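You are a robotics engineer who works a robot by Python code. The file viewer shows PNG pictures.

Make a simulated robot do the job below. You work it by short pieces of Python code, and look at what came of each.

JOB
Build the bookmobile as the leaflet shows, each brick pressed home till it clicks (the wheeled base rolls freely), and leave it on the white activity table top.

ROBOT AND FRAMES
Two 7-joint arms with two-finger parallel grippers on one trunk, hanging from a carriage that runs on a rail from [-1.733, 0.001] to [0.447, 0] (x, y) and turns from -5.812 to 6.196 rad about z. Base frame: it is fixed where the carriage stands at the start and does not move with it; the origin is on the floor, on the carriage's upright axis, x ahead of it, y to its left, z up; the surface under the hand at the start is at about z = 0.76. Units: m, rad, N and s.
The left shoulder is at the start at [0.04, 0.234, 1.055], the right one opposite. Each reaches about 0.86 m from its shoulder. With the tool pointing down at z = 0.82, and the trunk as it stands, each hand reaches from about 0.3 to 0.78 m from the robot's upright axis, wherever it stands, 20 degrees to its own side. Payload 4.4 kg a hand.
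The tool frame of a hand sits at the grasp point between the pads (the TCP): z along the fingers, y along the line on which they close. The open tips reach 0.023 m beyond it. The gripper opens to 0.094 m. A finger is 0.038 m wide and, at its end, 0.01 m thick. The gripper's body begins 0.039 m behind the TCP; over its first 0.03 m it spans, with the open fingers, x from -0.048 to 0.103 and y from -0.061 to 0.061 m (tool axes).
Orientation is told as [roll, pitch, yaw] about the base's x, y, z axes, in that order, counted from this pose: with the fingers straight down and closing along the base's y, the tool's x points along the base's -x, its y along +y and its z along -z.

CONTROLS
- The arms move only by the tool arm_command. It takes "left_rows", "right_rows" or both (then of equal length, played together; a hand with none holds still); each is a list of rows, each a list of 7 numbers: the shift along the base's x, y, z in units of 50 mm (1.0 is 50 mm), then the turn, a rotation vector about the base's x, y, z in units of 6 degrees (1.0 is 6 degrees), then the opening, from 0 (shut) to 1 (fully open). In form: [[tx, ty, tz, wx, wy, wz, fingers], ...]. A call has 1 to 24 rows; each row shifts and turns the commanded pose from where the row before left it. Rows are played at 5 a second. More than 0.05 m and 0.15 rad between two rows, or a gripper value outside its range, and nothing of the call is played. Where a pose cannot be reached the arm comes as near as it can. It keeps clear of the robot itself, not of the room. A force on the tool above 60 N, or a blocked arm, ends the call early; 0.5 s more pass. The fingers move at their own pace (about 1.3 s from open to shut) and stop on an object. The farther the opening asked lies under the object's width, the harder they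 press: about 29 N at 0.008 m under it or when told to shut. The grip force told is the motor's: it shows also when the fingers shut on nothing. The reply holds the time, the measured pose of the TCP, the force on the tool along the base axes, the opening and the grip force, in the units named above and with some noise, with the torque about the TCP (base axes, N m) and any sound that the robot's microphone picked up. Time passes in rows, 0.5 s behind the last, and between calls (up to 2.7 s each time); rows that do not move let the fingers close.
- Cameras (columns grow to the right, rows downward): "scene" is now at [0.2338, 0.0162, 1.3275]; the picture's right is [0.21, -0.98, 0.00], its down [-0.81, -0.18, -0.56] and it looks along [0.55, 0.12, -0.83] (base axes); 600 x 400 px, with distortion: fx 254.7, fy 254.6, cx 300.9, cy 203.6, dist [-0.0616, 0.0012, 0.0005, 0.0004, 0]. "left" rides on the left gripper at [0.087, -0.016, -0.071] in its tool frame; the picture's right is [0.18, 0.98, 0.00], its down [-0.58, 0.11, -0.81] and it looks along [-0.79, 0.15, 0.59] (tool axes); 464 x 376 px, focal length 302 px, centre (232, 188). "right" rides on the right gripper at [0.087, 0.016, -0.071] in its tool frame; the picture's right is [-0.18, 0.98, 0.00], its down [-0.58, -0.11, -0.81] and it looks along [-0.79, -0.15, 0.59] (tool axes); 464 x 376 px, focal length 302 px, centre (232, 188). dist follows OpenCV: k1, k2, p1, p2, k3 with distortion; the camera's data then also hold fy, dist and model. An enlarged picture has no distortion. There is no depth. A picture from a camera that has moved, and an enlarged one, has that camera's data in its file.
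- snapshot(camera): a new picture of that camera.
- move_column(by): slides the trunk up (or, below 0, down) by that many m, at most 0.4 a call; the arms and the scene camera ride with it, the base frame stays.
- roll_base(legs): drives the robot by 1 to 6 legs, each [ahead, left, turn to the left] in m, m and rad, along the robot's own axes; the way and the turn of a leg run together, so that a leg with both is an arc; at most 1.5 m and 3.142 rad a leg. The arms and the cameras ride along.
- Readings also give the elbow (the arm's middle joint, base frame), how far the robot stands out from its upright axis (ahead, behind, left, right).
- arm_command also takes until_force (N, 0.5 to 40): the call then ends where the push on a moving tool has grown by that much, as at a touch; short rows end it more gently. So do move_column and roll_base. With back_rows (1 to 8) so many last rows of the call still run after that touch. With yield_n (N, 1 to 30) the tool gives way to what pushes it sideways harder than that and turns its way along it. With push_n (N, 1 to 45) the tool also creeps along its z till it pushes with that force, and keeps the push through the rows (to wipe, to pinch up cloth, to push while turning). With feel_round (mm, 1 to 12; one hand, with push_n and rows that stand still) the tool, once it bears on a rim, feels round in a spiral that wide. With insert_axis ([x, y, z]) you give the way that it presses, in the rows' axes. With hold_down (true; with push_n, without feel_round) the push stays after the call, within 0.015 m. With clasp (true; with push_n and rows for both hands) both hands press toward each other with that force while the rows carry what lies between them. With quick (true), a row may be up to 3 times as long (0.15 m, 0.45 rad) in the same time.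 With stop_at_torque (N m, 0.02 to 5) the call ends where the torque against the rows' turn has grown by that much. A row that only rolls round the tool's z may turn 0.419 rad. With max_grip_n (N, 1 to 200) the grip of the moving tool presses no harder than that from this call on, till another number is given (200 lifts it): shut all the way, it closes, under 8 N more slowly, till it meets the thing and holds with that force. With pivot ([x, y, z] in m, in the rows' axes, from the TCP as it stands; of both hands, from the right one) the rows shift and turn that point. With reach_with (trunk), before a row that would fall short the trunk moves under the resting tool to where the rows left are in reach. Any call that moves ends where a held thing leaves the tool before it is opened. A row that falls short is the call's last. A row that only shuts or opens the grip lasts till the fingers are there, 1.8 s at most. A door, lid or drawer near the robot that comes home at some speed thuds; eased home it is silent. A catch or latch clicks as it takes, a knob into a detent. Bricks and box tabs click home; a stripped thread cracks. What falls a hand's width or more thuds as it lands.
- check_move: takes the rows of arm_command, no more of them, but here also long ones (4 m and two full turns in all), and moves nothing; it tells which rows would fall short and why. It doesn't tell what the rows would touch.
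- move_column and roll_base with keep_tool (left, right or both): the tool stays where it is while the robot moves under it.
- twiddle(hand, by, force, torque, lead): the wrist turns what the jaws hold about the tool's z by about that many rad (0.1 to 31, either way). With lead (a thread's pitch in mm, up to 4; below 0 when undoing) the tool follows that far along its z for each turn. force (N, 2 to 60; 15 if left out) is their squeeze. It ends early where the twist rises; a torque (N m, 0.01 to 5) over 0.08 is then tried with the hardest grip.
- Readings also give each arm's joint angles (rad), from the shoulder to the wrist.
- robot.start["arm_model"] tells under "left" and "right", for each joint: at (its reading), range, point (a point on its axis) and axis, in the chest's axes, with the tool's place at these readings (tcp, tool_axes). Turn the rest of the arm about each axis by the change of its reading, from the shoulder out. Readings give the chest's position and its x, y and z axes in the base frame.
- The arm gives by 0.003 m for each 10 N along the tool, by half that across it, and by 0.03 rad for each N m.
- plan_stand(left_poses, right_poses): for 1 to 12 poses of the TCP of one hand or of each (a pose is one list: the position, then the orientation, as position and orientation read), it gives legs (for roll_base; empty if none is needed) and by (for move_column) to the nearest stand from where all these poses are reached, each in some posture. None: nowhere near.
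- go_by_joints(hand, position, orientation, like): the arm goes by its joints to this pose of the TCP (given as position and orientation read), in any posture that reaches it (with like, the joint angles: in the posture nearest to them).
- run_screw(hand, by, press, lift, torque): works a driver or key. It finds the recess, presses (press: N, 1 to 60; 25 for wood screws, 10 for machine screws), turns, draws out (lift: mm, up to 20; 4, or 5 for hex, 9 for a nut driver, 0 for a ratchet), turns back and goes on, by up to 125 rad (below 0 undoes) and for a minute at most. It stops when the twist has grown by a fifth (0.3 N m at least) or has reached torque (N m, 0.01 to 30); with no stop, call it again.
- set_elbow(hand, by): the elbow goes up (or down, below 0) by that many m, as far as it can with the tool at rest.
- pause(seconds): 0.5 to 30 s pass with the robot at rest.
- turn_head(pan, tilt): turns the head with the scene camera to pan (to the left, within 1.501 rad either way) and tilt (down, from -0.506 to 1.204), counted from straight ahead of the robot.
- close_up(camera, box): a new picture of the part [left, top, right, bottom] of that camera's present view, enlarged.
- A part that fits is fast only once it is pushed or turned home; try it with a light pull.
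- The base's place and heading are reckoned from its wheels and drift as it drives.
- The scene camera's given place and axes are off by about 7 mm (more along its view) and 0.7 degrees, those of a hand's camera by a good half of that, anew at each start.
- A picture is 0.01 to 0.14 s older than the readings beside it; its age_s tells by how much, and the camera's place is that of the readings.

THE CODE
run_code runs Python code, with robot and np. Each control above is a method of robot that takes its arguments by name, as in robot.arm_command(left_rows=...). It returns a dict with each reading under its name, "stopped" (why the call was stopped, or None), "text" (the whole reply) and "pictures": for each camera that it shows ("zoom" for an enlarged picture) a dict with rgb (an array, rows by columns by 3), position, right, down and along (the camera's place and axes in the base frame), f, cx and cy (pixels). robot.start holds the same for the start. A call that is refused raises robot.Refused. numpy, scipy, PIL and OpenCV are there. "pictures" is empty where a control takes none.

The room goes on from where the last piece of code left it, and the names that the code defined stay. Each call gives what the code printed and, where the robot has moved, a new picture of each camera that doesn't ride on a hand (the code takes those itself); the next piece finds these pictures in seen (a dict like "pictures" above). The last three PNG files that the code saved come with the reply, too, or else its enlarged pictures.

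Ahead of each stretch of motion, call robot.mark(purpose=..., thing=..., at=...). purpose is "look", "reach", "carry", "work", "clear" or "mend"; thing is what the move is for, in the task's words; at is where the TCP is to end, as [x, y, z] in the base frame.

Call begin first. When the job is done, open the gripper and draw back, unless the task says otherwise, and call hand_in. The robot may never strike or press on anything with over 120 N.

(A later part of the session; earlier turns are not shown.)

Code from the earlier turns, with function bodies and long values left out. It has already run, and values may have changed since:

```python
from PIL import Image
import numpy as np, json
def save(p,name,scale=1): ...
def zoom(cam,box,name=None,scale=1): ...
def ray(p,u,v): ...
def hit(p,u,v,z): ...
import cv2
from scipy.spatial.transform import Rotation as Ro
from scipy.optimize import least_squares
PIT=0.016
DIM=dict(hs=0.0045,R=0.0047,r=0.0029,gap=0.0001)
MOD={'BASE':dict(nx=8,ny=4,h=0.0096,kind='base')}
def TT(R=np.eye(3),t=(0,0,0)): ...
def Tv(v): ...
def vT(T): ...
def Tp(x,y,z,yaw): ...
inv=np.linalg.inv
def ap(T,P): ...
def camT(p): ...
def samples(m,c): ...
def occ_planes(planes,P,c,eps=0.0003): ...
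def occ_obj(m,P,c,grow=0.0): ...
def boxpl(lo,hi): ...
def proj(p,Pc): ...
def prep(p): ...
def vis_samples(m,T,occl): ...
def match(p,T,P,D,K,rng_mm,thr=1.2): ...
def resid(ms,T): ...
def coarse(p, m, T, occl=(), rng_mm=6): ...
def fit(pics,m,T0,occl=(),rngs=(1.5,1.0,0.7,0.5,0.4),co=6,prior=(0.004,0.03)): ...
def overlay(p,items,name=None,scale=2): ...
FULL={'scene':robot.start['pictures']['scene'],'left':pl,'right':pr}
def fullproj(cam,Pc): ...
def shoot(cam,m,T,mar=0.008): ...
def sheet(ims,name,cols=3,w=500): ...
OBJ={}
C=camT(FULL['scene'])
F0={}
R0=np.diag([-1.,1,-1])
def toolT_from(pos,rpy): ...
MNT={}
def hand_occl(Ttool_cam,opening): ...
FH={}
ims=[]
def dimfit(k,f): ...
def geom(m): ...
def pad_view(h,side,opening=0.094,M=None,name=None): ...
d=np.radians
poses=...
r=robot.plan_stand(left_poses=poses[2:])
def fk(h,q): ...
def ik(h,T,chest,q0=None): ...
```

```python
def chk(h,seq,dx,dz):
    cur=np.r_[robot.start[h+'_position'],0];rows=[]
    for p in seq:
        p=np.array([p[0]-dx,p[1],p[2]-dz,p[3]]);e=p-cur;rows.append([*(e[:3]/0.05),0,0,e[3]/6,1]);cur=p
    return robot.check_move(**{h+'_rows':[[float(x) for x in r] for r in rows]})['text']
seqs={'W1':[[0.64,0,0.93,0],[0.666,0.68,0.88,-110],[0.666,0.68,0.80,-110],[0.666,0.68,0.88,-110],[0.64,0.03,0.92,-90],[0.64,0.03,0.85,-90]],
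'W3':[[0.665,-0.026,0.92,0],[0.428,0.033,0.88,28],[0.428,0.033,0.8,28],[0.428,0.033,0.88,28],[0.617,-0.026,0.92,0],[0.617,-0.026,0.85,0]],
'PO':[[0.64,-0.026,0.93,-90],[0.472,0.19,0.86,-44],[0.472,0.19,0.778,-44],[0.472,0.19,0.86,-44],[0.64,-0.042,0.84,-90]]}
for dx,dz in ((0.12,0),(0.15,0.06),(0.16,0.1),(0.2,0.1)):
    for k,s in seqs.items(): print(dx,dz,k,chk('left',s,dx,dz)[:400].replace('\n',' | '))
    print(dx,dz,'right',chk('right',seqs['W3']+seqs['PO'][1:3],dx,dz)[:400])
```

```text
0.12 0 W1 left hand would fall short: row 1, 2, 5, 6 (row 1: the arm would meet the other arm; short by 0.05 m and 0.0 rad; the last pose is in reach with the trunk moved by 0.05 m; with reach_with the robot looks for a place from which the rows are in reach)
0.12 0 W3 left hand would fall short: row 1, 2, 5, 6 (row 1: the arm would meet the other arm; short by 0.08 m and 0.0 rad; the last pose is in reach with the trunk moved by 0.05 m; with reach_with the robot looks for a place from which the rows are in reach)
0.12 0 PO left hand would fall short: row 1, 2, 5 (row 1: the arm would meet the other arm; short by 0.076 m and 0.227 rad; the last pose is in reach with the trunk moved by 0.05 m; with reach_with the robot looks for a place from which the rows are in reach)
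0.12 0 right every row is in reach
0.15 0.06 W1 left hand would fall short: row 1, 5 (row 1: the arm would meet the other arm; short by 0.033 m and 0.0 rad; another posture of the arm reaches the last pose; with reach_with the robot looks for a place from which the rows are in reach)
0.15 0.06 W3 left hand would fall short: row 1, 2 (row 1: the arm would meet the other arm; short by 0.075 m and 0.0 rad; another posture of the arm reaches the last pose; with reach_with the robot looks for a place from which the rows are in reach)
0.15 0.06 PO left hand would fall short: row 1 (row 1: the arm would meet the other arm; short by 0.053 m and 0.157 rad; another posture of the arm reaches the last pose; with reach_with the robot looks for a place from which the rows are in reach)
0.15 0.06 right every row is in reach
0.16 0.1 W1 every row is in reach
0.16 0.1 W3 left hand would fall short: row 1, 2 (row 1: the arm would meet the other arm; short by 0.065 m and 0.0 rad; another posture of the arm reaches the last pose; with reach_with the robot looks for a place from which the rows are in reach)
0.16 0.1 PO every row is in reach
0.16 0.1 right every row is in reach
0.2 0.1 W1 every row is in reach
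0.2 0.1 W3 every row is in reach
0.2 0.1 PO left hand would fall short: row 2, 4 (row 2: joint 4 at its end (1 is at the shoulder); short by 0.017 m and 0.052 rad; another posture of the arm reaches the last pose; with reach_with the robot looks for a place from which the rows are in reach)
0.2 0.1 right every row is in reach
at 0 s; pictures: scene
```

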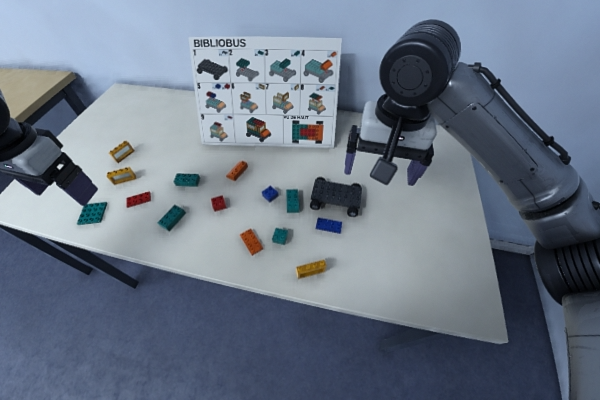

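```python
def mount(sy):
    al=np.array([-0.7928,-0.1486*sy,0.5912]);al/=np.linalg.norm(al);ri=np.array([-0.1843*sy,0.9829,0]);ri-=al*(ri@al);ri/=np.linalg.norm(ri)
    return TT(np.c_[ri,np.cross(al,ri),al],[0.0866,0.0163*sy,-0.0712])
PADS={'left':[(-1,-1,-23.3,28.3),(-1,1,15.3,28.3),(1,-1,-14.2,20.0),(1,1,21.6,19.9)],'right':[(-1,-1,-13.8,23.6),(-1,1,22.7,24.0),(1,-1,-13.5,22.2)]}
PADRAY={h:[(s,e,(lambda P:P[:2]/P[2])(ap(inv(MNT[h]),[[x*1e-3,s*0.047,z*1e-3]])[0])) for s,e,x,z in v] for h,v in PADS.items()}
MNT={'left':mount(-1),'right':mount(1)}
MEAS=[]   # dict(cam,C(given),key,T,W)
CAL={c:np.zeros(6) for c in ('scene','left','right')};GL=dict(zt=0.755,hb=0.034,s=0.0);VAR={};ODO=np.zeros(3)
def add_meas(cam,Cg,key,f,pre=False):
    cov=inv(f['H']+np.eye(6)*1e2)*9+np.diag([0.0002**2]*3+[0.001**2]*3)
    MEAS.append(dict(cam=cam,C=Cg,key=key,T=f['T'],W=np.linalg.cholesky(inv(cov)).T,pre=pre))
    if key not in VAR:
        Tw=Cg@Tv(CAL[cam])@f['T'];VAR[key]=np.array([Tw[0,3],Tw[1,3],np.arctan2(Tw[1,0],Tw[0,0])])
def objT(key,var=None,gl=None):
    v=(VAR if var is None else var)[key];gl=GL if gl is None else gl
    return Tp(v[0],v[1],gl['zt']+(gl['hb'] if key.startswith('BASE') else 0),v[2])
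EXTRA=[]
def solve(verbose=True):
    keys=list(VAR);cams=list(CAL)
    x0=np.r_[np.concatenate([CAL[c] for c in cams]),GL['zt'],GL['hb'],GL['s'],ODO,np.concatenate([VAR[k] for k in keys])]
    Cs=np.array([m['C'] for m in MEAS]);Ts=np.array([m['T'] for m in MEAS]);Ws=np.array([m['W'] for m in MEAS])
    ci=np.array([cams.index(m['cam']) for m in MEAS]);ki=np.array([keys.index(m['key']) for m in MEAS]);pre=np.array([m['pre'] for m in MEAS]);isb=np.array([m['key'].startswith('BASE') for m in MEAS])
    def errs(x):
        dC=np.array([Tv(x[6*i:6*i+6]) for i in range(3)]);V=x[24:].reshape(-1,3)[ki]
        T2=Ts.copy();T2[:,:3,3]*=1+x[20]
        Tw=Cs@dC[ci]@T2;Tw[pre]=Tp(x[21],x[22],0,x[23])@Tw[pre]
        Rk=Ro.from_rotvec(np.c_[0*V[:,:2],V[:,2]]).as_matrix();t=np.c_[V[:,:2],x[18]+isb*x[19]]
        return np.c_[np.einsum('nji,nj->ni',Rk,Tw[:,:3,3]-t),Ro.from_matrix(Rk.transpose(0,2,1)@Tw[:,:3,:3]).as_rotvec()]
    def fn(x):
        r=np.einsum('nij,nj->ni',Ws,errs(x)).ravel();r=[np.sign(r)*np.sqrt(8*(np.sqrt(1+r*r/4)-1))]
        for i,c in enumerate(cams):
            k=1 if c=='scene' else 0.55
            r.append(x[6*i:6*i+6]/(k*np.array([.005,.005,.007,.008,.008,.008])))
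            if c!='scene':
                Ti=inv(MNT[c]@Tv(x[6*i:6*i+6]))
                for s,e,q in PADRAY[c]:
                    P=ap(Ti,[[e*0.0187,s*0.0475,0.023]])[0];r.append((P[:2]-q*P[2])/0.0008)
        r.append([x[20]/0.006,x[21]/0.002,x[22]/0.002,x[23]/0.003])
        for fe in EXTRA: r.append([fe(x)])
        return np.concatenate(r)
    s=least_squares(fn,x0,x_scale=1e-3,diff_step=None,method='lm');x=s.x;sd=np.sqrt(np.diag(inv(s.jac.T@s.jac)))
    for i,c in enumerate(cams): CAL[c]=x[6*i:6*i+6]
    GL.update(zt=x[18],hb=x[19],s=x[20]);ODO[:]=x[21:24]
    for i,k in enumerate(keys): VAR[k]=x[24+3*i:27+3*i]
    if verbose:
        for i,c in enumerate(cams): print(c,(CAL[c]*1e3).round(1),'+-',(sd[6*i:6*i+6]*1e3).round(1))
        print('zt,hb,s,odo',(x[18:24]*1e3).round(1),'+-',(sd[18:24]*1e3).round(1),'rms',np.sqrt((s.fun**2).mean()).round(2))
    return errs(x)
FLIP=Tp(0,0,0,np.pi)
for k,(p,f) in F0.items():
    f=fit([p],MOD[k],f['T']@(FLIP if k=='BASE' else np.eye(4)),co=0,prior=(0.02,0.05));add_meas('scene',C,k,f,True)
for (h,k),(p,f) in FH.items():
    f=fit([p],MOD[k],f['T']@(FLIP if k=='BASE' else np.eye(4)),hand_occl(inv(MNT[h]),0.094),co=0,prior=(0.02,0.05));add_meas(h,camT(FULL[h]),k,f,True);print(h,k,round(f['sg'],2))
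E=solve()
for m,e in zip(MEAS,E): print(m['cam'],m['key'],(e*1e3).round(1),VAR[m['key']][:2].round(4),np.degrees(VAR[m['key']][2]).round(1))
```

```text
left T1 0.25
left T2 0.21
left PR 0.25
left P44 0.23
left W2 0.17
right BASE 0.17
scene [ 0.9  2.   2.6  1.6  4.8 -3.2] +- [0.8 0.6 0.8 0.6 0.9 1.2]
left [-1.7 -0.2 -1.1 -3.7  1.4 -0.9] +- [0.4 0.4 0.8 0.8 1.3 1. ]
right [-0.2  3.2  2.7  5.8  2.5 -7.2] +- [0.5 0.5 0.9 1.2 1.9 1.3]
zt,hb,s,odo [758.   31.7  -0.1   0.    0.   -0. ] +- [0.9 0.3 1.6 2.  2.  3. ] rms 0.69
scene W1 [-0.   0.2 -0.2 -8.2  3.8  3. ] [0.6639 0.6775] -20.1
scene W2 [ 0.3 -0.5  0.4  0.7 -2.5 -3.5] [0.5765 0.6166] -57.5
scene P44 [ 0.7 -0.5  0.8 -0.   0.8  0.7] [0.4525 0.6377] -69.9
scene PR [ 0.2 -0.3  0.4  4.7 -1.2 -1.3] [0.5218 0.5339] -56.3
scene T1 [-0.3  0.5 -0.5  2.3  0.2 -0.6] [0.6107 0.4264] -79.6
scene T2 [ 0.   0.1  0.2  4.1 -0.6  0. ] [0.4859 0.4069] 164.6
scene S [-0.3 -0.3  0.4  0.3  3.   1.7] [0.6766 0.3004] -16.8
scene R [ 0.  -0.   0.1  2.3 -2.  -0.6] [0.5547 0.3054] -57.2
scene B [-0.6  0.4 -1.2 -1.  -1.3  0.1] [0.6141 0.1805] -123.5
scene T3 [-0.3  0.1 -0.4  4.7  1.3 -0.6] [0.6054 0.1162] -164.5
scene PO [-1.3  0.3 -2.5 22.3 10.3  0.1] [0.4707 0.187 ] -133.9
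scene X22 [-0.   0.2 -0.3  4.  -2.4 -0.7] [0.4972 0.1209] -91.6
scene BASE [-0.  -0.  -0.1 -1.2  0.   0.4] [0.6424 0.0054] 89.9
scene XP [ 0.   0.2 -0.  18.4 -4.9 -2. ] [0.5563 0.0102] -90.0
scene W3 [-0.  -0.  -0.  -3.3  0.4  0.1] [0.4282 0.0318] -62.3
left T1 [ 0.  -0.  -0.3 -0.6  0.4  0.8] [0.6107 0.4264] -79.6
left T2 [-0.1  0.1 -0.2  3.6  2.2 -0.3] [0.4859 0.4069] 164.6
left PR [-0.   0.   0.2  0.9  0.   0.1] [0.5218 0.5339] -56.3
left P44 [-0.  -0.1  0.2 -0.7 -0.2 -0.3] [0.4525 0.6377] -69.9
left W2 [ 0.1  0.1 -0.1  0.6 -1.1 -0.3] [0.5765 0.6166] -57.5
right BASE [ 0.  -0.   0.1 -0.2  0.1 -0.4] [0.6424 0.0054] 89.9
at 0 s; pictures: none, as the robot has not moved
```

```python
def brief(r,h='left'):
    print('t',r.get('clock'),'stopped',r['stopped'],'|',*[f"{k}={r[h+'_'+k]}" for k in ('position','orientation','contact_force','torque','opening','grasp_force','elbow')])
    known=('clock','left_','right_','trunk','robot x','stands','chest','head pan')
    ex=[l for l in r['text'].split('\n') if not l.startswith(known)]
    if ex: print('   >>',' | '.join(ex))
robot.mark(purpose='reach',thing='teal 2x4 brick',at=[0.486,0.407,0.787])
r=robot.move_column(by=0.08);brief(r)
r=robot.roll_base(legs=[[0.155,0,0]]);print(r['text'])
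```

```text
t 1.5 stopped None | position=[0.3939, 0.4764, 1.0831] orientation=[0.0, 0.003, 0.0] contact_force=[0.4, -0.4, -0.2] torque=[0.03, 0.03, 0.0] opening=0.094 grasp_force=0.1 elbow=[0.1244, 0.5981, 1.1075]
clock: 3.3
left_position: [0.5494, 0.4771, 1.0843]
left_orientation: [0.0, 0.001, 0.0]
left_contact_force: [0.1, -0.9, -0.1]
left_torque: [0.0, 0.01, 0.02]
left_opening: 0.094
left_grasp_force: 0.1
left_joint angles: [0.955, 1.384, -0.534, 1.96, 1.634, -2.007, 0.534]
left_elbow: [0.2812, 0.5978, 1.1054]
right_position: [0.6938, -0.056, 1.1047]
right_orientation: [0.0, -0.001, 0.001]
right_contact_force: [-0.9, -0.5, 0.1]
right_torque: [-0.03, 0.03, -0.02]
right_opening: 0.094
right_grasp_force: 0.1
right_joint angles: [1.524, 0.305, -1.117, 1.541, 1.506, -2.009, 1.21]
right_elbow: [0.5615, -0.3169, 1.1319]
trunk travel left (down, up): [-0.271, 0.499]
robot x, y, heading: [0.1552, -0.0008, -0.003]
stands out: [0.59, 0.094, 0.674, 0.398]
chest position: [0.1549, 0.0003, 1.1341]
chest axes: [[1.0, -0.0001, 0.0007], [0.0001, 1.0, 0.0], [-0.0007, 0.0, 1.0]]
head pan, tilt: [0.216, 0.977]
at 3 s; pictures: scene
```

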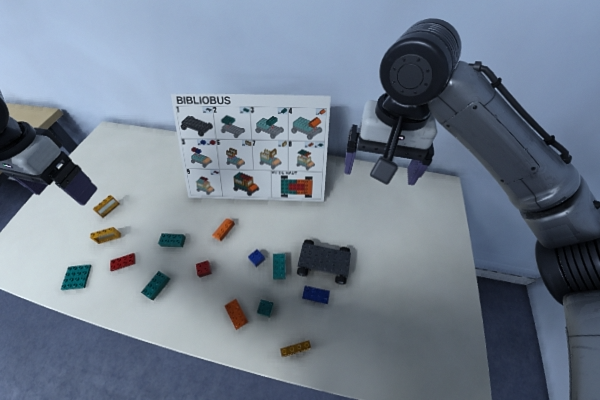

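```python
KEY={k:k for k in MOD};ON={};HELD={};LAST=r;OPEN={'left':0.094,'right':0.094};GRIP={'left':1.0,'right':1.0};CG={};TOOL={};RLOG=[]
def refresh():
    for c in ('scene','left','right'):
        FULL[c]=robot.snapshot(camera=c)['pictures'][c];CG[c]=camT(FULL[c])
        if c!='scene':
            TOOL[c]=CG[c]@inv(MNT[c]);OPEN[c]=LAST[c+'_opening']
            RLOG.append((c,vT(inv(TOOL[c])@toolT_from(LAST[c+'_position'],LAST[c+'_orientation']))))
def cam(c): return CG[c]@Tv(CAL[c])
def poses():
    W={k:objT(v) for k,v in KEY.items()}
    for k,T in ON.items(): W[k]=W['BASE']@T
    for h,(k,T) in HELD.items(): W[k]=TOOL[h]@T
    return W
def occluders(c,name,W):
    Ci=inv(cam(c));oc=[(MOD[k],Ci@T) for k,T in W.items() if k!=name and np.linalg.norm(T[:3,3]-W[name][:3,3])<0.13]
    for h in ('left','right'):
        oc+=hand_occl(Ci@TOOL[h],OPEN[h])
        if h!=c: oc+=[(boxpl((-0.045,-0.062,-0.22),(0.045,0.062,-0.06)),Ci@TOOL[h]),(boxpl((0.03,-0.04 if h=='left' else -0.008,-0.12),(0.11,0.008 if h=='left' else 0.04,-0.055)),Ci@TOOL[h])]
    return oc
def ypr(T): return Ro.from_matrix(T[:3,:3]).as_euler('ZYX',degrees=True)
def see(c,name,co=3,show=None,prior=(0.004,0.03)):
    W=poses();T0=inv(cam(c))@W[name];oc=occluders(c,name,W);m=MOD[name]
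    P,_,_=vis_samples(m,T0,oc)
    if len(P)<40 or ap(T0,P)[:,2].min()<0.03: return None
    uv=fullproj(c,ap(T0,P));Hh,Ww=FULL[c]['rgb'].shape[:2]
    if ((uv>0)&(uv<[Ww,Hh])).all(1).sum()<40: return None
    p=shoot(c,m,T0,0.002+co*1e-3)
    if p is None: return None
    f=fit([p],m,T0,oc,co=co,prior=prior)
    if f is None: return None
    f['W']=cam(c)@f['T'];f['p']=p;f['oc']=oc;f['d']=vT(inv(W[name])@f['W']);f['frac']=f['n']/len(vis_samples(m,T0,())[0])
    if show is not None: show.append(overlay(p,[(m,f['T'],oc)]))
    return f
def observe(c,names,co=2,show=None,minfrac=0.6,quiet=False):
    for k in names:
        f=see(c,k,co,show,prior=(0.01,0.05))
        if f is None: continue
        ok=f['frac']>minfrac and f['sg']<0.6
        if not quiet: print(c,k,'d',(f['d']*1e3).round(1),'sg',round(f['sg'],2),'n',f['n'],round(f['frac'],2),'' if ok else 'SKIP')
        if ok: add_meas(c,CG[c],KEY[k],f)
def toolT(x,y,z,yawdeg): return toolT_from([x,y,z],[0,0,np.radians(yawdeg)])
def rows_from(T0,Ts,gs):
    rows=[];P=T0
    for T,g in zip(Ts,gs):
        rows.append([float(x) for x in (*((T[:3,3]-P[:3,3])/0.05),*(np.degrees(Ro.from_matrix(T[:3,:3]@P[:3,:3].T).as_rotvec())/6),g)]);P=T
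    return rows
def trap(t,n,a=2.5):
    a=min(a,n/2);t=np.clip(t,0,n);v=1/(n-a)
    return np.where(t<a,v*t*t/(2*a),np.where(t>n-a,1-v*(n-t)**2/(2*a),v*(t-a/2)))
def arch(T0,T1,zc=None,up=0.0,down=0.0,bow=(0,0),N=None):
    # rise by `up` before travelling, cruise at zc, come down the last `down` vertically
    p0,p1=T0[:3,3],T1[:3,3];rv=Ro.from_matrix(T1[:3,:3]@T0[:3,:3].T).as_rotvec()
    nx=max(np.linalg.norm((p1-p0)[:2] if zc is not None else p1-p0)/0.04,np.linalg.norm(rv)/0.135,1)+2.5
    if zc is None:
        tot=nx;N=N or int(np.ceil(tot));t=np.arange(1,N+1)*tot/N;s=trap(t,nx);z=p0[2]+s*(p1[2]-p0[2])
    else:
        h0,h1=zc-p0[2],zc-p1[2];n0=max(2,2*np.sqrt(abs(h0)/0.010));n1=max(2,2*np.sqrt(abs(h1)/0.008))
        tt=np.linspace(0,20,2001)
        a=tt[np.argmax(trap(tt,n0,99)*abs(h0)>=min(up,abs(h0))-1e-9)];b=tt[np.argmax(trap(tt,n1,99)*abs(h1)>=min(down,abs(h1))-1e-9)]
        tot=max(a+nx+b,n0+n1);N=N or int(np.ceil(tot));t=np.arange(1,N+1)*tot/N
        s=trap(t-a,tot-a-b);z=p0[2]+h0*trap(t,n0,99)-h1*trap(t-(tot-n1),n1,99)
    out=[]
    for si,zi in zip(s,z):
        xy=p0[:2]+si*(p1-p0)[:2]+np.array(bow)*4*si*(1-si);out.append(TT(Ro.from_rotvec(rv*si).as_matrix()@T0[:3,:3],[*xy,zi]))
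    return out
def cmd(h='left',**kw):
    global LAST
    r=robot.arm_command(**kw);LAST=r
    for hh in ('left','right'):
        if hh+'_rows' in kw: GRIP[hh]=kw[hh+'_rows'][-1][6]
    brief(r,h);return r
def play(h,Ts,gs,**kw):
    if np.isscalar(gs): gs=[gs]*len(Ts)
    rows=rows_from(TOOL[h],Ts,gs)
    for i in range(0,len(rows),24):
        r=cmd(h,**{h+'_rows':rows[i:i+24]},**kw)
        if r['stopped']: break
    refresh();e=vT(Ts[-1]@inv(TOOL[h]));print('   miss mm',((TOOL[h][:3,3]-Ts[-1][:3,3])*1e3).round(2),'mrad',(-e[3:]*1e3).round(1));return r
refresh()
for c in ('scene','left','right'): observe(c,list(KEY),quiet=(c=='scene'))
E=solve()
def yawof(T): return np.degrees(np.arctan2(T[1,0],T[0,0]))
TIP=0.023
W=poses();T=W['T2'];TL=toolT(T[0,3],T[1,3],GL['zt']+0.0235+0.02+TIP,yawof(T)-90)
A=arch(TOOL['left'],TL);Bp=arch(TOOL['right'],toolT(0.52,-0.23,1.03,62),N=len(A))
rl=rows_from(TOOL['left'],A,[0.85]*len(A));rr=rows_from(TOOL['right'],Bp,[1]*len(A))
print(np.array(rl).round(2),np.array(rr).round(2)[5]);print(robot.check_move(left_rows=rl,right_rows=rr)['text'])
print([(c,(v*1e3).round(1)) for c,v in RLOG])
```

```text
left W1 d [-1.3 -0.   0.3 -1.2  4.3  0.4] sg 0.22 n 255 0.98 
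left W2 d [-0.7 -2.2  3.1 -2.9  3.2  3.1] sg 0.17 n 76 0.28 SKIP
left S d [-1.4 -0.   0.8 -1.   2.4 -0.4] sg 0.2 n 233 0.81 
scene [ 1.3  1.7  2.3  1.2  4.8 -3.1] +- [0.7 0.5 0.8 0.4 0.8 1.1]
left [-1.5 -0.4 -0.9 -4.8  1.3 -1. ] +- [0.4 0.4 0.8 0.7 1.2 0.9]
right [-0.4  3.2  3.1  5.5  2.1 -7.2] +- [0.5 0.5 0.8 1.2 1.8 1.2]
zt,hb,s,odo [757.5  31.5   1.8  -0.4  -0.2   0.4] +- [0.8 0.3 1.1 0.2 0.3 0.3] rms 0.83
[[-0.02 -0.03 -0.09  0.   -0.    0.22  0.85]
 [-0.07 -0.08 -0.28  0.   -0.    0.67  0.85]
 [-0.11 -0.12 -0.46  0.   -0.    1.1   0.85]
 [-0.12 -0.13 -0.5   0.   -0.    1.2   0.85]
 [-0.12 -0.13 -0.5   0.   -0.    1.2   0.85]
 [-0.12 -0.13 -0.5   0.   -0.    1.2   0.85]
 [-0.12 -0.13 -0.5   0.   -0.    1.2   0.85]
 [-0.12 -0.13 -0.5   0.   -0.    1.2   0.85]
 [-0.12 -0.13 -0.5   0.   -0.    1.2   0.85]
 [-0.12 -0.13 -0.5   0.   -0.    1.2   0.85]
 [-0.11 -0.12 -0.46  0.   -0.    1.1   0.85]
 [-0.07 -0.08 -0.28  0.   -0.    0.67  0.85]
 [-0.02 -0.03 -0.09  0.   -0.    0.22  0.85]] [-0.35 -0.35 -0.15 -0.    0.    1.04  1.  ]
every row is in reach
[('left', array([-0.5,  0.8, -0.1,  0.3,  0.2,  1.3])), ('right', array([ 0.3, -1.3,  0.2,  0.5,  0.5, -0.9]))]
at 3 s; pictures: scene, 099_zoom.png, 100_zoom.png, 101_zoom.png
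```

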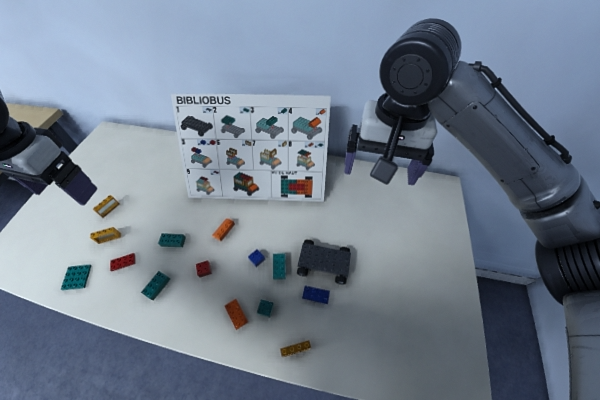

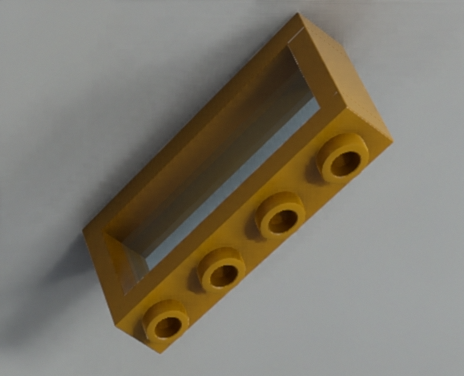

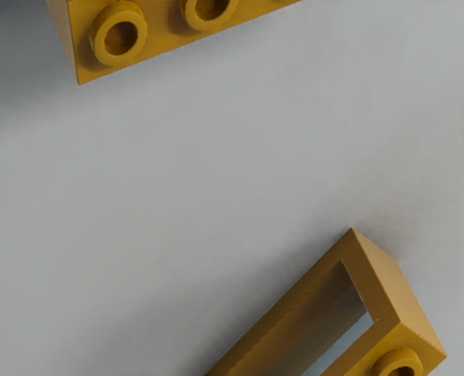

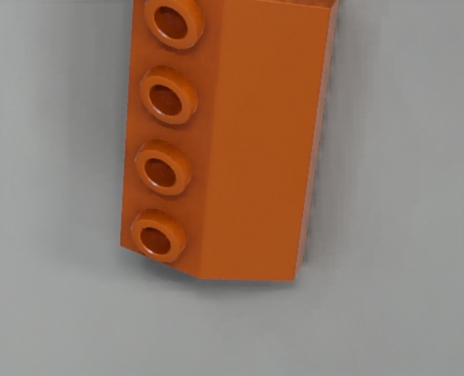

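```python
robot.mark(purpose='reach',thing='teal 2x4 brick',at=[float(TL[0,3]),float(TL[1,3]),0.786])
r=cmd(left_rows=rl,right_rows=rr);brief(r,'right');refresh()
print('miss',((TOOL['left'][:3,3]-TL[:3,3])*1e3).round(2),(vT(TOOL['left']@inv(TL))[3:]*1e3).round(1))
sh=[]
observe('left',list(KEY),show=sh);observe('right',['BASE','T3','B','XP','X22'],show=sh)
E=solve();sheet(sh[:6],'a.png');save(FULL['left'],'b.png');save(FULL['right'],'c.png')
print(vT(inv(TOOL['left'])@poses()['T2']).round(4))
```

```text
t 6.3 stopped None | position=[0.4866, 0.4081, 0.8227] orientation=[0.004, 0.002, 1.3] contact_force=[0.0, 0.8, -0.7] torque=[0.02, -0.03, 0.02] opening=0.0801 grasp_force=0.1 elbow=[0.2448, 0.6058, 1.0846]
   >> left joints allow a turn about the tool's z of: [5.061, -0.873] | right joints allow a turn about the tool's z of: [2.618, -3.316]
t 6.3 stopped None | position=[0.5207, -0.2289, 1.0304] orientation=[0.0, -0.002, 1.083] contact_force=[0.8, -0.7, 0.1] torque=[-0.02, -0.02, 0.0] opening=0.094 grasp_force=0.1 elbow=[0.4196, -0.537, 1.1336]
   >> left joints allow a turn about the tool's z of: [5.061, -0.873] | right joints allow a turn about the tool's z of: [2.618, -3.316]
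miss [-0.26  0.93 -1.  ] [-1.8  4.2 -2.1]
left T1 d [-1.1 -0.9  0.8  4.7 -3.6 -1.7] sg 0.25 n 90 0.27 SKIP
left PR d [-1.5 -0.   0.6  1.2 -1.  -2.1] sg 0.31 n 190 0.6 SKIP
right BASE d [0.4 1.7 1.7 1.  1.8 0.6] sg 0.24 n 1024 0.99 
right T3 d [ 0.5 -1.7  0.2  2.5  1.6 -2.4] sg 0.2 n 338 1.0 
right B d [ 0.1 -1.5  0.6 -0.9 -4.5  5.4] sg 0.21 n 203 0.97 
right XP d [-1.  -1.   0.7 -0.9 -0.3  0.5] sg 0.17 n 335 0.99 
scene [ 0.5  2.1  1.5  1.3  5.8 -1.8] +- [0.4 0.4 0.6 0.4 0.6 0.7]
left [-1.3 -0.1 -1.4 -5.   0.1 -0.1] +- [0.4 0.4 0.7 0.7 0.9 0.7]
right [-0.4  2.9  2.   5.5  0.4 -5.9] +- [0.4 0.4 0.5 0.6 0.9 0.8]
zt,hb,s,odo [758.2  31.6   1.1  -0.3   0.1   0.4] +- [0.6 0.2 0.6 0.1 0.2 0.3] rms 0.86
[ 0.0005 -0.0004  0.0648 -2.2217 -2.2205 -0.0072]
at 6 s; pictures: scene, a.png, b.png, c.png
```

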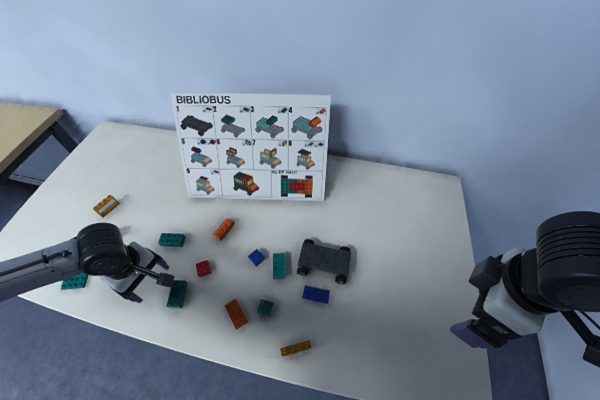

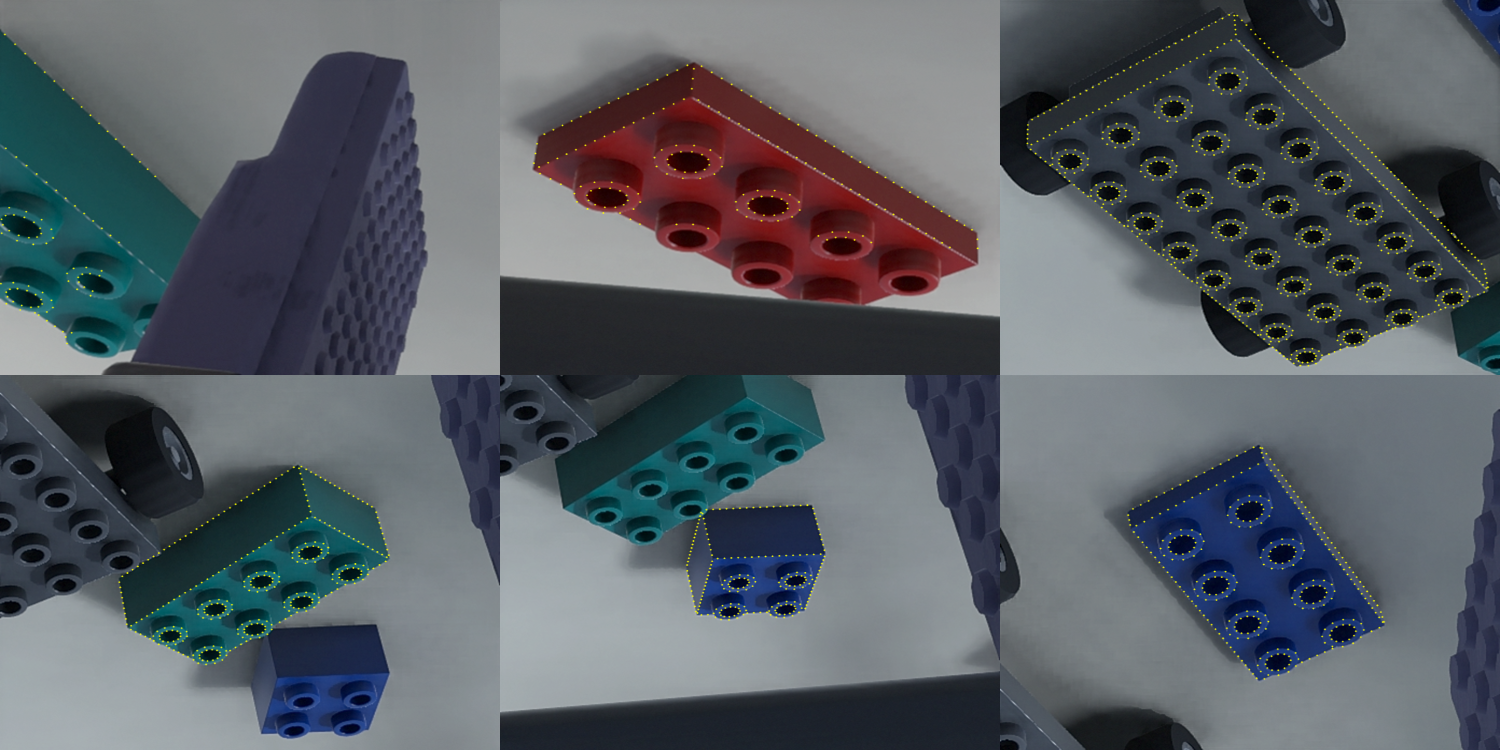

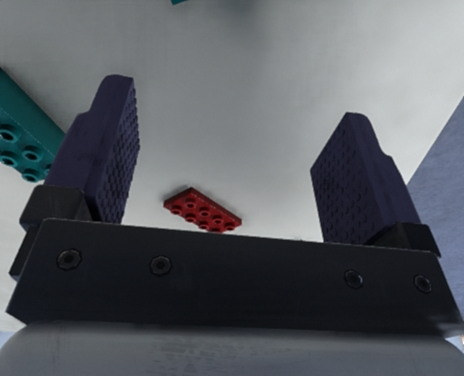

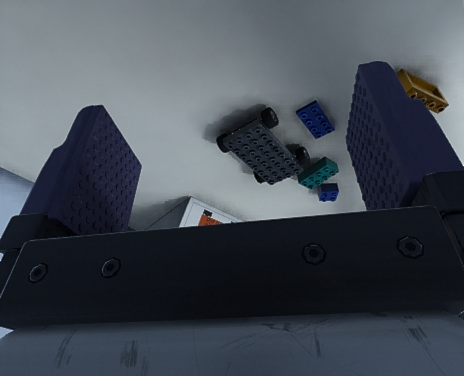

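```python
z=zoom('scene',[95,225,225,320],'a.png',2)
observe('scene',[k for k in KEY if k!='T2'])
```

```text
scene BASE d [ 0.1  0.1  0.6 -3.2  0.2  0.2] sg 0.18 n 1027 0.99 
scene T1 d [ 0.5 -0.4  1.  -2.3 -1.3 -0.7] sg 0.17 n 354 0.99 
scene T3 d [ 0.1  0.2  0.5 10.5 -0.8 -0.4] sg 0.18 n 363 1.0 
scene R d [ 0.4 -0.4  1.5  1.4  0.6  0.8] sg 0.19 n 219 1.0 
scene B d [ 0.2  0.   0.6 -0.7 -2.3 -0.3] sg 0.15 n 217 0.99 
scene X22 d [ 0.1 -0.1  0.6 -4.2 -2.6 -0.5] sg 0.15 n 218 1.0 
scene PO d [ 0.1  0.1  0.6 22.8  4.4 -1. ] sg 0.21 n 345 1.0 
scene XP d [ 0.1 -0.   0.7 13.3 -9.6 -2.4] sg 0.18 n 324 0.99 
scene W1 d [ 0.1 -2.9  2.5 -3.6  2.4  1.6] sg 0.15 n 108 0.48 SKIP
scene W3 d [ 0.   0.2  1.6  7.7  1.2 -1.2] sg 0.43 n 246 1.0 
scene P44 d [ -3.4   1.3  -3.5 -20.1   5.7   6.7] sg 0.44 n 135 0.24 SKIP
scene S d [ 0.1 -0.3  0.9 -0.4  1.1  0.2] sg 0.16 n 295 0.99
at 6 s; pictures: a.png
```

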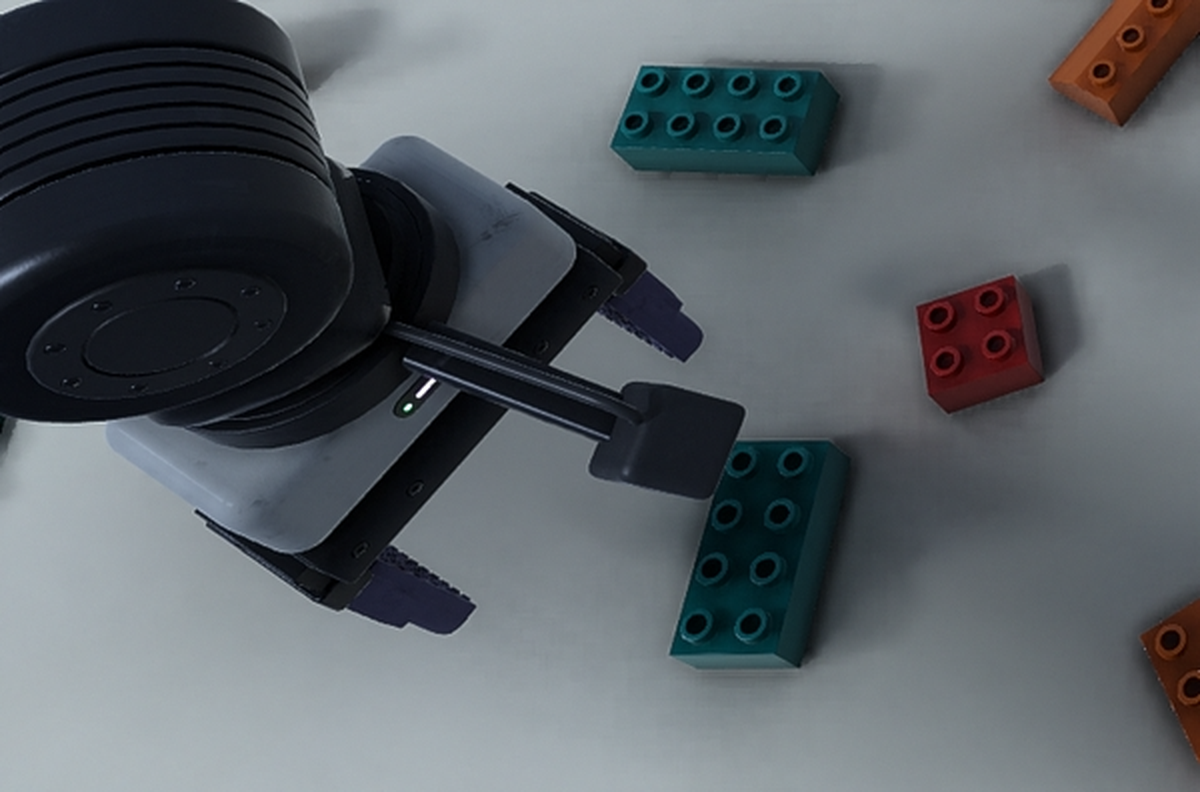

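```python
P=np.array([hit(z,u/2,v/2,GL['zt']+0.0235) for u,v in [(741,460),(793,460),(751,626),(696,626)]]);c=P.mean(0);dd=P[2]+P[3]-P[0]-P[1]
KEY['T2']='T2_1';VAR['T2_1']=np.array([c[0],c[1]-0.005,np.arctan2(dd[1],dd[0])])
sh=[];observe('scene',['T2'],co=6,show=sh);E=solve();print(VAR['T2_1'],np.degrees(VAR['T2_1'][2]),(E[-1]*1e3).round(1))
assert MEAS[-1]['key']=='T2_1'
def wrap(a,c=0): return (a-c+180)%360-180+c
def graspT(name,yaw_near,depth,shift=0.0,sym=180):
    # closing along the part's x axis; shift = TCP offset toward the tool's +x (camera side)
    T=poses()[name];y=yawof(T)-90;y=y+sym*np.round((yaw_near-y)/sym)
    return toolT(T[0,3],T[1,3],T[2,3]+MOD[name]['h']-depth+TIP,y)@TT(t=(shift,0,0))
TG=graspT('T2',90,0.0125);print(TG[:3,3],yawof(TG@inv(TT(R0))))
A=arch(TOOL['left'],TG,zc=TOOL['left'][2,3],down=0.024)
print(np.array(rows_from(TOOL['left'],A,[0.85]*len(A))).round(2))
print(robot.check_move(left_rows=rows_from(TOOL['left'],A,[0.85]*len(A)))['text'])
robot.mark(purpose='reach',thing='teal 2x4 brick',at=TG[:3,3].tolist())
r=play('left',A,0.85)
observe('left',['T2'],show=sh,minfrac=0.4);sheet(sh,'a.png');save(FULL['left'],'b.png')
```

```text
scene T2 d [-0.2  1.7  0.6  3.8 -4.6 -7.3] sg 0.21 n 292 0.8 
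scene [ 0.6  2.1  1.5  1.2  5.7 -1.7] +- [0.4 0.4 0.6 0.4 0.6 0.7]
left [-1.3 -0.1 -1.4 -5.   0.1 -0. ] +- [0.4 0.4 0.7 0.7 0.9 0.7]
right [-0.4  2.9  2.   5.5  0.4 -5.9] +- [0.3 0.4 0.5 0.6 0.9 0.8]
zt,hb,s,odo [758.2  31.5   1.2  -0.3   0.1   0.5] +- [0.6 0.2 0.6 0.1 0.2 0.3] rms 0.86
[ 0.47803497  0.34318405 -2.92079726] -167.34935597451855 [ 0.1  0.  -0.1  3.6 -4.6  0.9]
[0.47803497 0.34318405 0.78793856] 102.65064402548148
[[-0.01 -0.07  0.    0.   -0.    0.24  0.85]
 [-0.02 -0.2   0.    0.   -0.01  0.72  0.85]
 [-0.04 -0.32  0.    0.01 -0.01  1.16  0.85]
 [-0.04 -0.34  0.    0.01 -0.01  1.23  0.85]
 [-0.03 -0.25 -0.01  0.01 -0.01  0.9   0.85]
 [-0.01 -0.12 -0.13  0.   -0.    0.42  0.85]
 [-0.   -0.01 -0.27  0.   -0.    0.03  0.85]
 [ 0.    0.   -0.22  0.    0.    0.    0.85]
 [ 0.    0.   -0.07  0.    0.    0.    0.85]]
every row is in reach
t 8.4 stopped None | position=[0.4794, 0.3419, 0.7869] orientation=[-0.003, 0.0, 1.79] contact_force=[0.6, 0.8, 0.7] torque=[-0.01, -0.03, -0.01] opening=0.0801 grasp_force=0.1 elbow=[0.2719, 0.5843, 1.0217]
   >> left joints allow a turn about the tool's z of: [5.76, -0.698]
   miss mm [ 0.22 -1.75 -0.02] mrad [ 1.7 -3.6  0.4]
left T2 d [ -1.5  -1.2   1.7   7.7 -10.6  19.8] sg 0.73 n 83 0.26 SKIP
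at 8 s; pictures: scene, a.png, b.png
```

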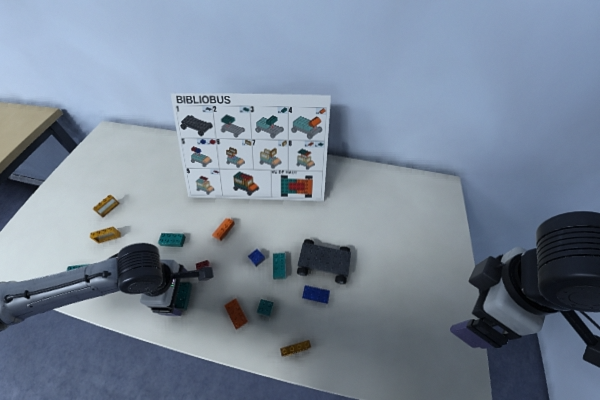

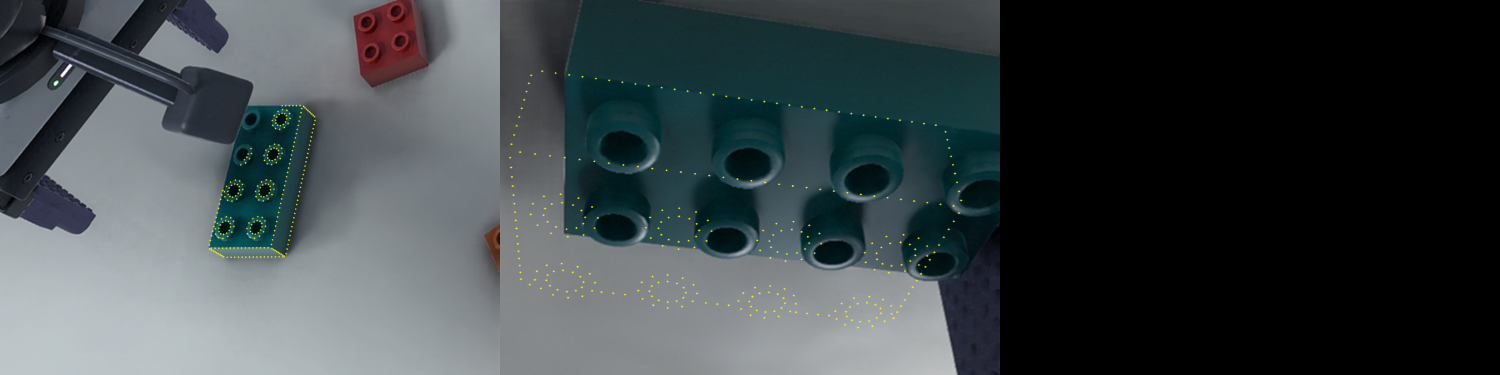

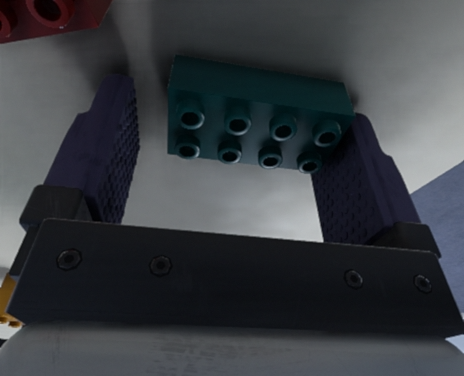

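```python
def hitc(c,p,u,v,z):
    Tc=cam(c);dv=Tc[:3,:3]@np.array([(u-p['cx'])/p['f'],(v-p['cy'])/p['f'],1]);return Tc[:3,3]+dv*(z-Tc[2,3])/dv[2]
refresh();print(robot.snapshot(camera='left'))
P=np.array([hitc('left',FULL['left'],u,v,GL['zt']+0.0235) for u,v in [(190,118),(188,151),(309,166),(327,138)]]);c=P.mean(0);dd=P[2]+P[3]-P[0]-P[1]
KEY['T2']='T2_2';VAR['T2_2']=np.array([c[0],c[1],np.arctan2(dd[1],dd[0])]);print(VAR['T2_2'])
sh=[]
for c_ in ('left','scene','left'):
    f=see(c_,'T2',2,sh)
    if f: print(c_,f['W'][:3,3].round(4),ypr(f['W']).round(2),f['sg'],f['frac'])
print(vT(inv(TOOL['left'])@f['W']).round(4))
sheet(sh,'a.png');save(FULL['left'],'b.png');save(FULL['scene'],'c.png')
```

```text
{'stopped': None, 'text': 'taken', 'taken': '', 'pictures': {'left': {'position': array([0.5129, 0.2604, 0.8591]), 'right': array([-0.9186, -0.3954, -0.004 ]), 'down': array([-0.2366,  0.5416,  0.8066]), 'along': array([-0.3168,  0.7419, -0.591 ]), 'f': 302.3, 'cx': 232.0, 'cy': 188.0, 'age_s': 0.025, 'rgb': array([[[ 21,   2,   2],
        [ 21,   1,   2],
        [ 21,   1,   2],
        ...,
        [119, 123, 122],
        [120, 125, 124],
        [118, 124, 124]],

       [[ 22,   2,   2],
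        [ 23,   2,   2],
        [ 23,   2,   2],
        ...,
        [120, 124, 123],
        [121, 125, 125],
        [121, 125, 125]],

       [[ 23,   1,   1],
        [ 23,   1,   1],
        [ 22,   1,   1],
        ...,
        [121, 125, 124],
        [122, 125, 125],
        [122, 125, 126]],

       ...,

       [[ 88,  94, 100],
        [ 86,  92,  98],
        [ 89,  94, 100],
        ...,
        [ 86,  94, 105],
        [ 86,  94, 105],
        [ 88,  97, 106]],

       [[ 87,  93,  99],
        [ 87,  93,  99],
        [ 87,  93,  99],
        ...,
        [ 85,  93, 103],
        [ 86,  94, 104],
        [ 87,  95, 105]],

       [[ 87,  94, 100],
        [ 86,  94,  99],
        [ 88,  94, 100],
        ...,
        [ 85,  93, 104],
        [ 85,  93, 104],
        [ 86,  94, 104]]], shape=(376, 464, 3), dtype=uint8)}}}
[ 0.47520833  0.33039174 -2.91765081]
left [0.4757 0.3295 0.7595] [-166.94   -0.03    0.14] 0.5610190318333014 0.9777777777777777
scene [0.4764 0.329  0.7608] [-166.83   -0.27   -0.93] 0.16560826175385804 0.36639118457300274
left [0.4757 0.3295 0.7595] [-166.95   -0.03    0.12] 0.540169885335319 0.9714285714285714
[ 0.0111  0.0052  0.0284  2.2282  2.2134 -0.0081]
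at 8 s; pictures: a.png, b.png, c.png
```

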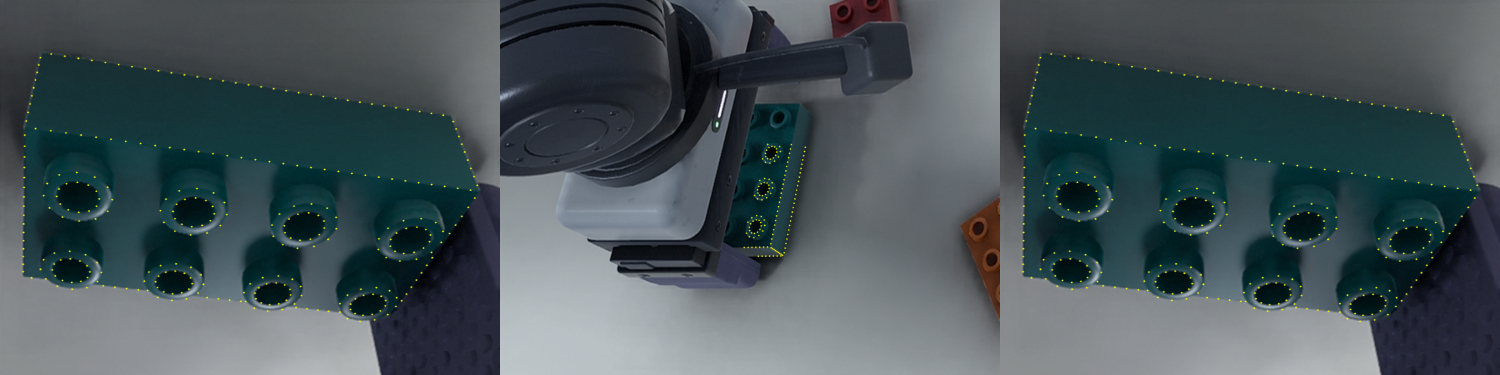

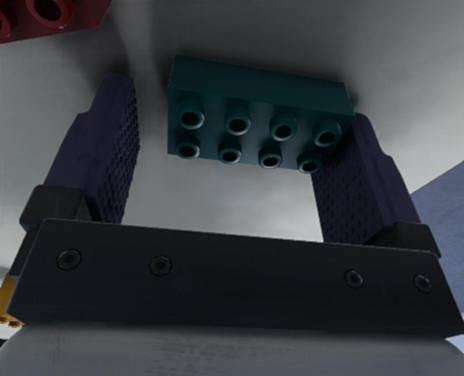

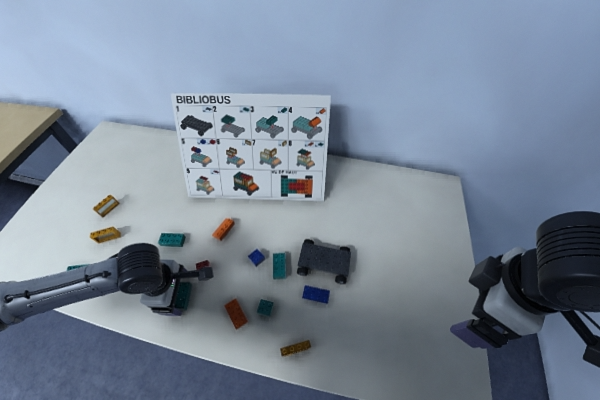

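```python
def observe(c,names,co=2,show=None,minfrac=0.5,quiet=False):
    for k in names:
        f=see(c,k,co,show,prior=(0.01,0.05))
        if f is None: continue
        ok=f['frac']>minfrac and (f['sg']<0.45 or f['sg']*f['T'][2,3]/f['p']['f']<0.00013) and np.linalg.norm(f['d'][:2])<0.004
        if not quiet or (not ok and f['frac']>minfrac): print(c,k,'d',(f['d']*1e3).round(1),'sg',round(f['sg'],2),'n',f['n'],round(f['frac'],2),'' if ok else 'SKIP')
        if ok: add_meas(c,CG[c],KEY[k],f)
observe('left',['T2']);E=solve();print((E[-1]*1e3).round(1))
TG=graspT('T2',90,0.0125)
robot.mark(purpose='reach',thing='teal 2x4 brick',at=TG[:3,3].tolist())
A=arch(TOOL['left'],TG,N=2)
r=play('left',A+[A[-1]],[0.85,0.8,0.5])
sh=[];f=see('left','T2',3,sh);print(f['d'].round(4),f['sg'],f['frac']);Th=inv(TOOL['left'])@f['W'];print(Th.round(4));sheet(sh,'a.png',1);save(FULL['left'],'b.png')
```

```text
left T2 d [-0.3  1.   1.2  2.4 -0.6  4.1] sg 0.54 n 309 0.98 
scene [ 0.6  2.   1.7  1.3  5.8 -1.5] +- [0.4 0.4 0.6 0.4 0.6 0.7]
left [-1.6 -0.3 -1.2 -5.8 -0.2  0.1] +- [0.4 0.4 0.7 0.6 0.9 0.7]
right [-0.4  3.   2.1  5.4  0.2 -5.7] +- [0.3 0.4 0.5 0.6 0.8 0.8]
zt,hb,s,odo [758.5  31.5   0.6  -0.2   0.1   0.4] +- [0.6 0.2 0.6 0.1 0.2 0.3] rms 0.87
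[-0.   0.1  0.8  1.6 -0.7  0.3]
t 9.7 stopped None | position=[0.4771, 0.3312, 0.7889] orientation=[-0.004, -0.002, 1.801] contact_force=[-0.4, 0.6, -0.1] torque=[0.03, -0.01, 0.01] opening=0.0626 grasp_force=28.6 elbow=[0.2758, 0.5792, 1.0128]
   >> left joints allow a turn about the tool's z of: [5.76, -0.175]
   miss mm [-0.26 -0.1  -0.19] mrad [ 1.7 -4.5  1.3]
[ 0.0004  0.0003  0.0003  0.0035 -0.0018  0.0015] 0.47306293889840934 0.8291139240506329
[[ 0.0002  1.     -0.0041  0.0003]
 [ 1.     -0.0002 -0.0065  0.0003]
 [-0.0065 -0.0041 -1.      0.0292]
 [ 0.      0.      0.      1.    ]]
at 10 s; pictures: scene, a.png, b.png
```

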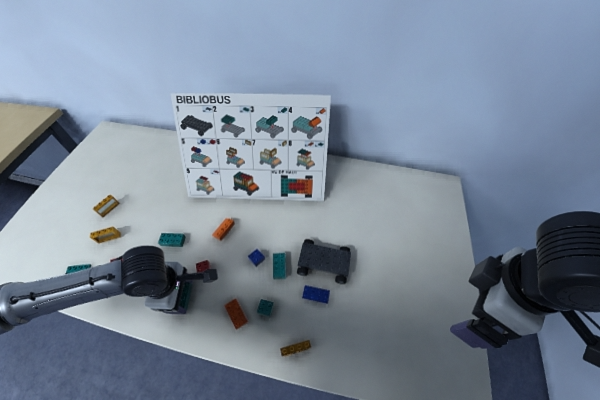

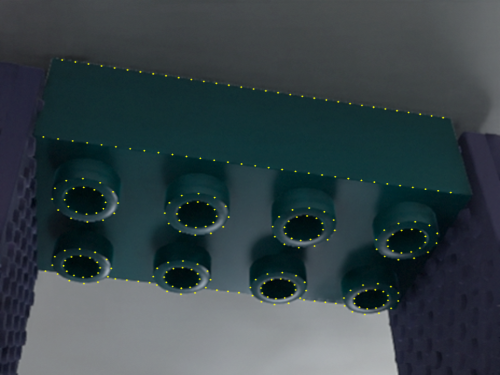

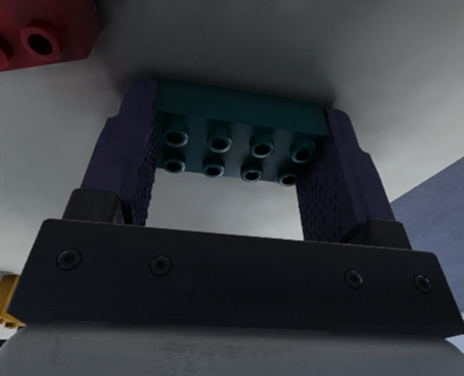

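```python
PLAN={'T2':(-0.032,0.016,0,0),'T1':(-0.032,-0.016,0,0),'T3':(0.016,0,0,90),'S':(0.048,0,0,-90),'R':(-0.048,0,0.0192,0),'B':(-0.016,0,0.0192,0),
'W2':(-0.032,-0.024,0.0192,0),'W3':(-0.032,0.024,0.0192,0),'W1':(0.024,0,0.0192,90),'P44':(-0.032,0,0.0576,0),'PO':(0.016,0,0.0576,90),'PR':(0,0,0.064,0)}
SYM={k:(360 if k=='S' else 90 if MOD[k]['nx']==MOD[k]['ny'] else 180) for k in MOD};GOAL={}
def hyaw(T): return yawof(T@TT(R0))
def take(name,f,hand_yaw,h='left'):
    Th=inv(TOOL[h])@f['W'];HELD[h]=(name,Th);KEY.pop(name,None);B=poses()['BASE'];x,y,z,a=PLAN[name]
    GOAL[name]=min((Tp(x,y,z,np.radians(a+s)) for s in range(0,360,SYM[name])),key=lambda G:abs(wrap(hyaw(B@G@inv(Th))-hand_yaw)))
def placeT(up,h='left'):
    name,Th=HELD[h];return TT(t=(0,0,up))@poses()['BASE']@GOAL[name]@inv(Th)
def survey(h='left',co=2,names=None):
    sh=[];name,Th=HELD[h];out={}
    for c in ('left','right','scene'):
        for k in [name,'BASE']+list(ON if names is None else names):
            f=see(c,k,co if k!=name or c!=h else 1,sh,prior=(0.01,0.05))
            if f is None: continue
            if f['frac']<0.2: sh.pop();continue
            out[c,k]=f;B=poses()['BASE'];G=np.eye(4) if k=='BASE' else GOAL[k]
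            Tv_=inv(B)@f['W'];e=np.r_[Tv_[:3,3]-G[:3,3],vT(Tv_@inv(G))[3:]];f['e']=e
            print(f"{c:6s}{k:5s} off(u,v,z mm; mrad)",(e*1e3).round(1),'sg',round(f['sg'],2),'frac',round(f['frac'],2))
            if c==h and k==name:
                Tn=inv(TOOL[h])@f['W'];print('       in-hand change',(vT(inv(Th)@Tn)*1e3).round(1));HELD[h]=(name,Tn)
    sheet(sh[:9],'a.png');save(FULL['left'],'b.png');return out
take('T2',f,0)
TH=placeT(0.012);A=arch(TOOL['left'],TH,zc=TH[2,3]+0.022,up=0.025,down=0.008)
print(len(A),robot.check_move(left_rows=rows_from(TOOL['left'],A,[0.5]*len(A)))['text'])
robot.mark(purpose='carry',thing='teal 2x4 brick',at=placeT(0)[:3,3].tolist())
r=play('left',A,0.5)
O=survey()
```

```text
20 every row is in reach
t 14.1 stopped None | position=[0.6267, -0.0236, 0.8312] orientation=[-0.004, -0.011, -0.002] contact_force=[-0.5, 0.3, -0.7] torque=[0.03, 0.0, 0.0] opening=0.0626 grasp_force=29.4 elbow=[0.5327, 0.2869, 0.9801]
   >> left joints allow a turn about the tool's z of: [4.363, -1.92]
   miss mm [-0.44  0.79 -0.15] mrad [ 3.3 -7.   2. ]
left  T2    off(u,v,z mm; mrad) [ 0.8  0.7 12.  -1.3  0.4 -0.1] sg 0.47 frac 0.84
       in-hand change [-0.1  0.5  0.2  5.7  3.8 -2.2]
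left  BASE  off(u,v,z mm; mrad) [0.3 0.9 0.3 8.4 1.4 0.3] sg 0.65 frac 0.24
scene BASE  off(u,v,z mm; mrad) [-0.3  0.8  2.5  8.5 11.2 -1.3] sg 0.23 frac 0.26
at 14 s; pictures: scene, a.png, b.png
```

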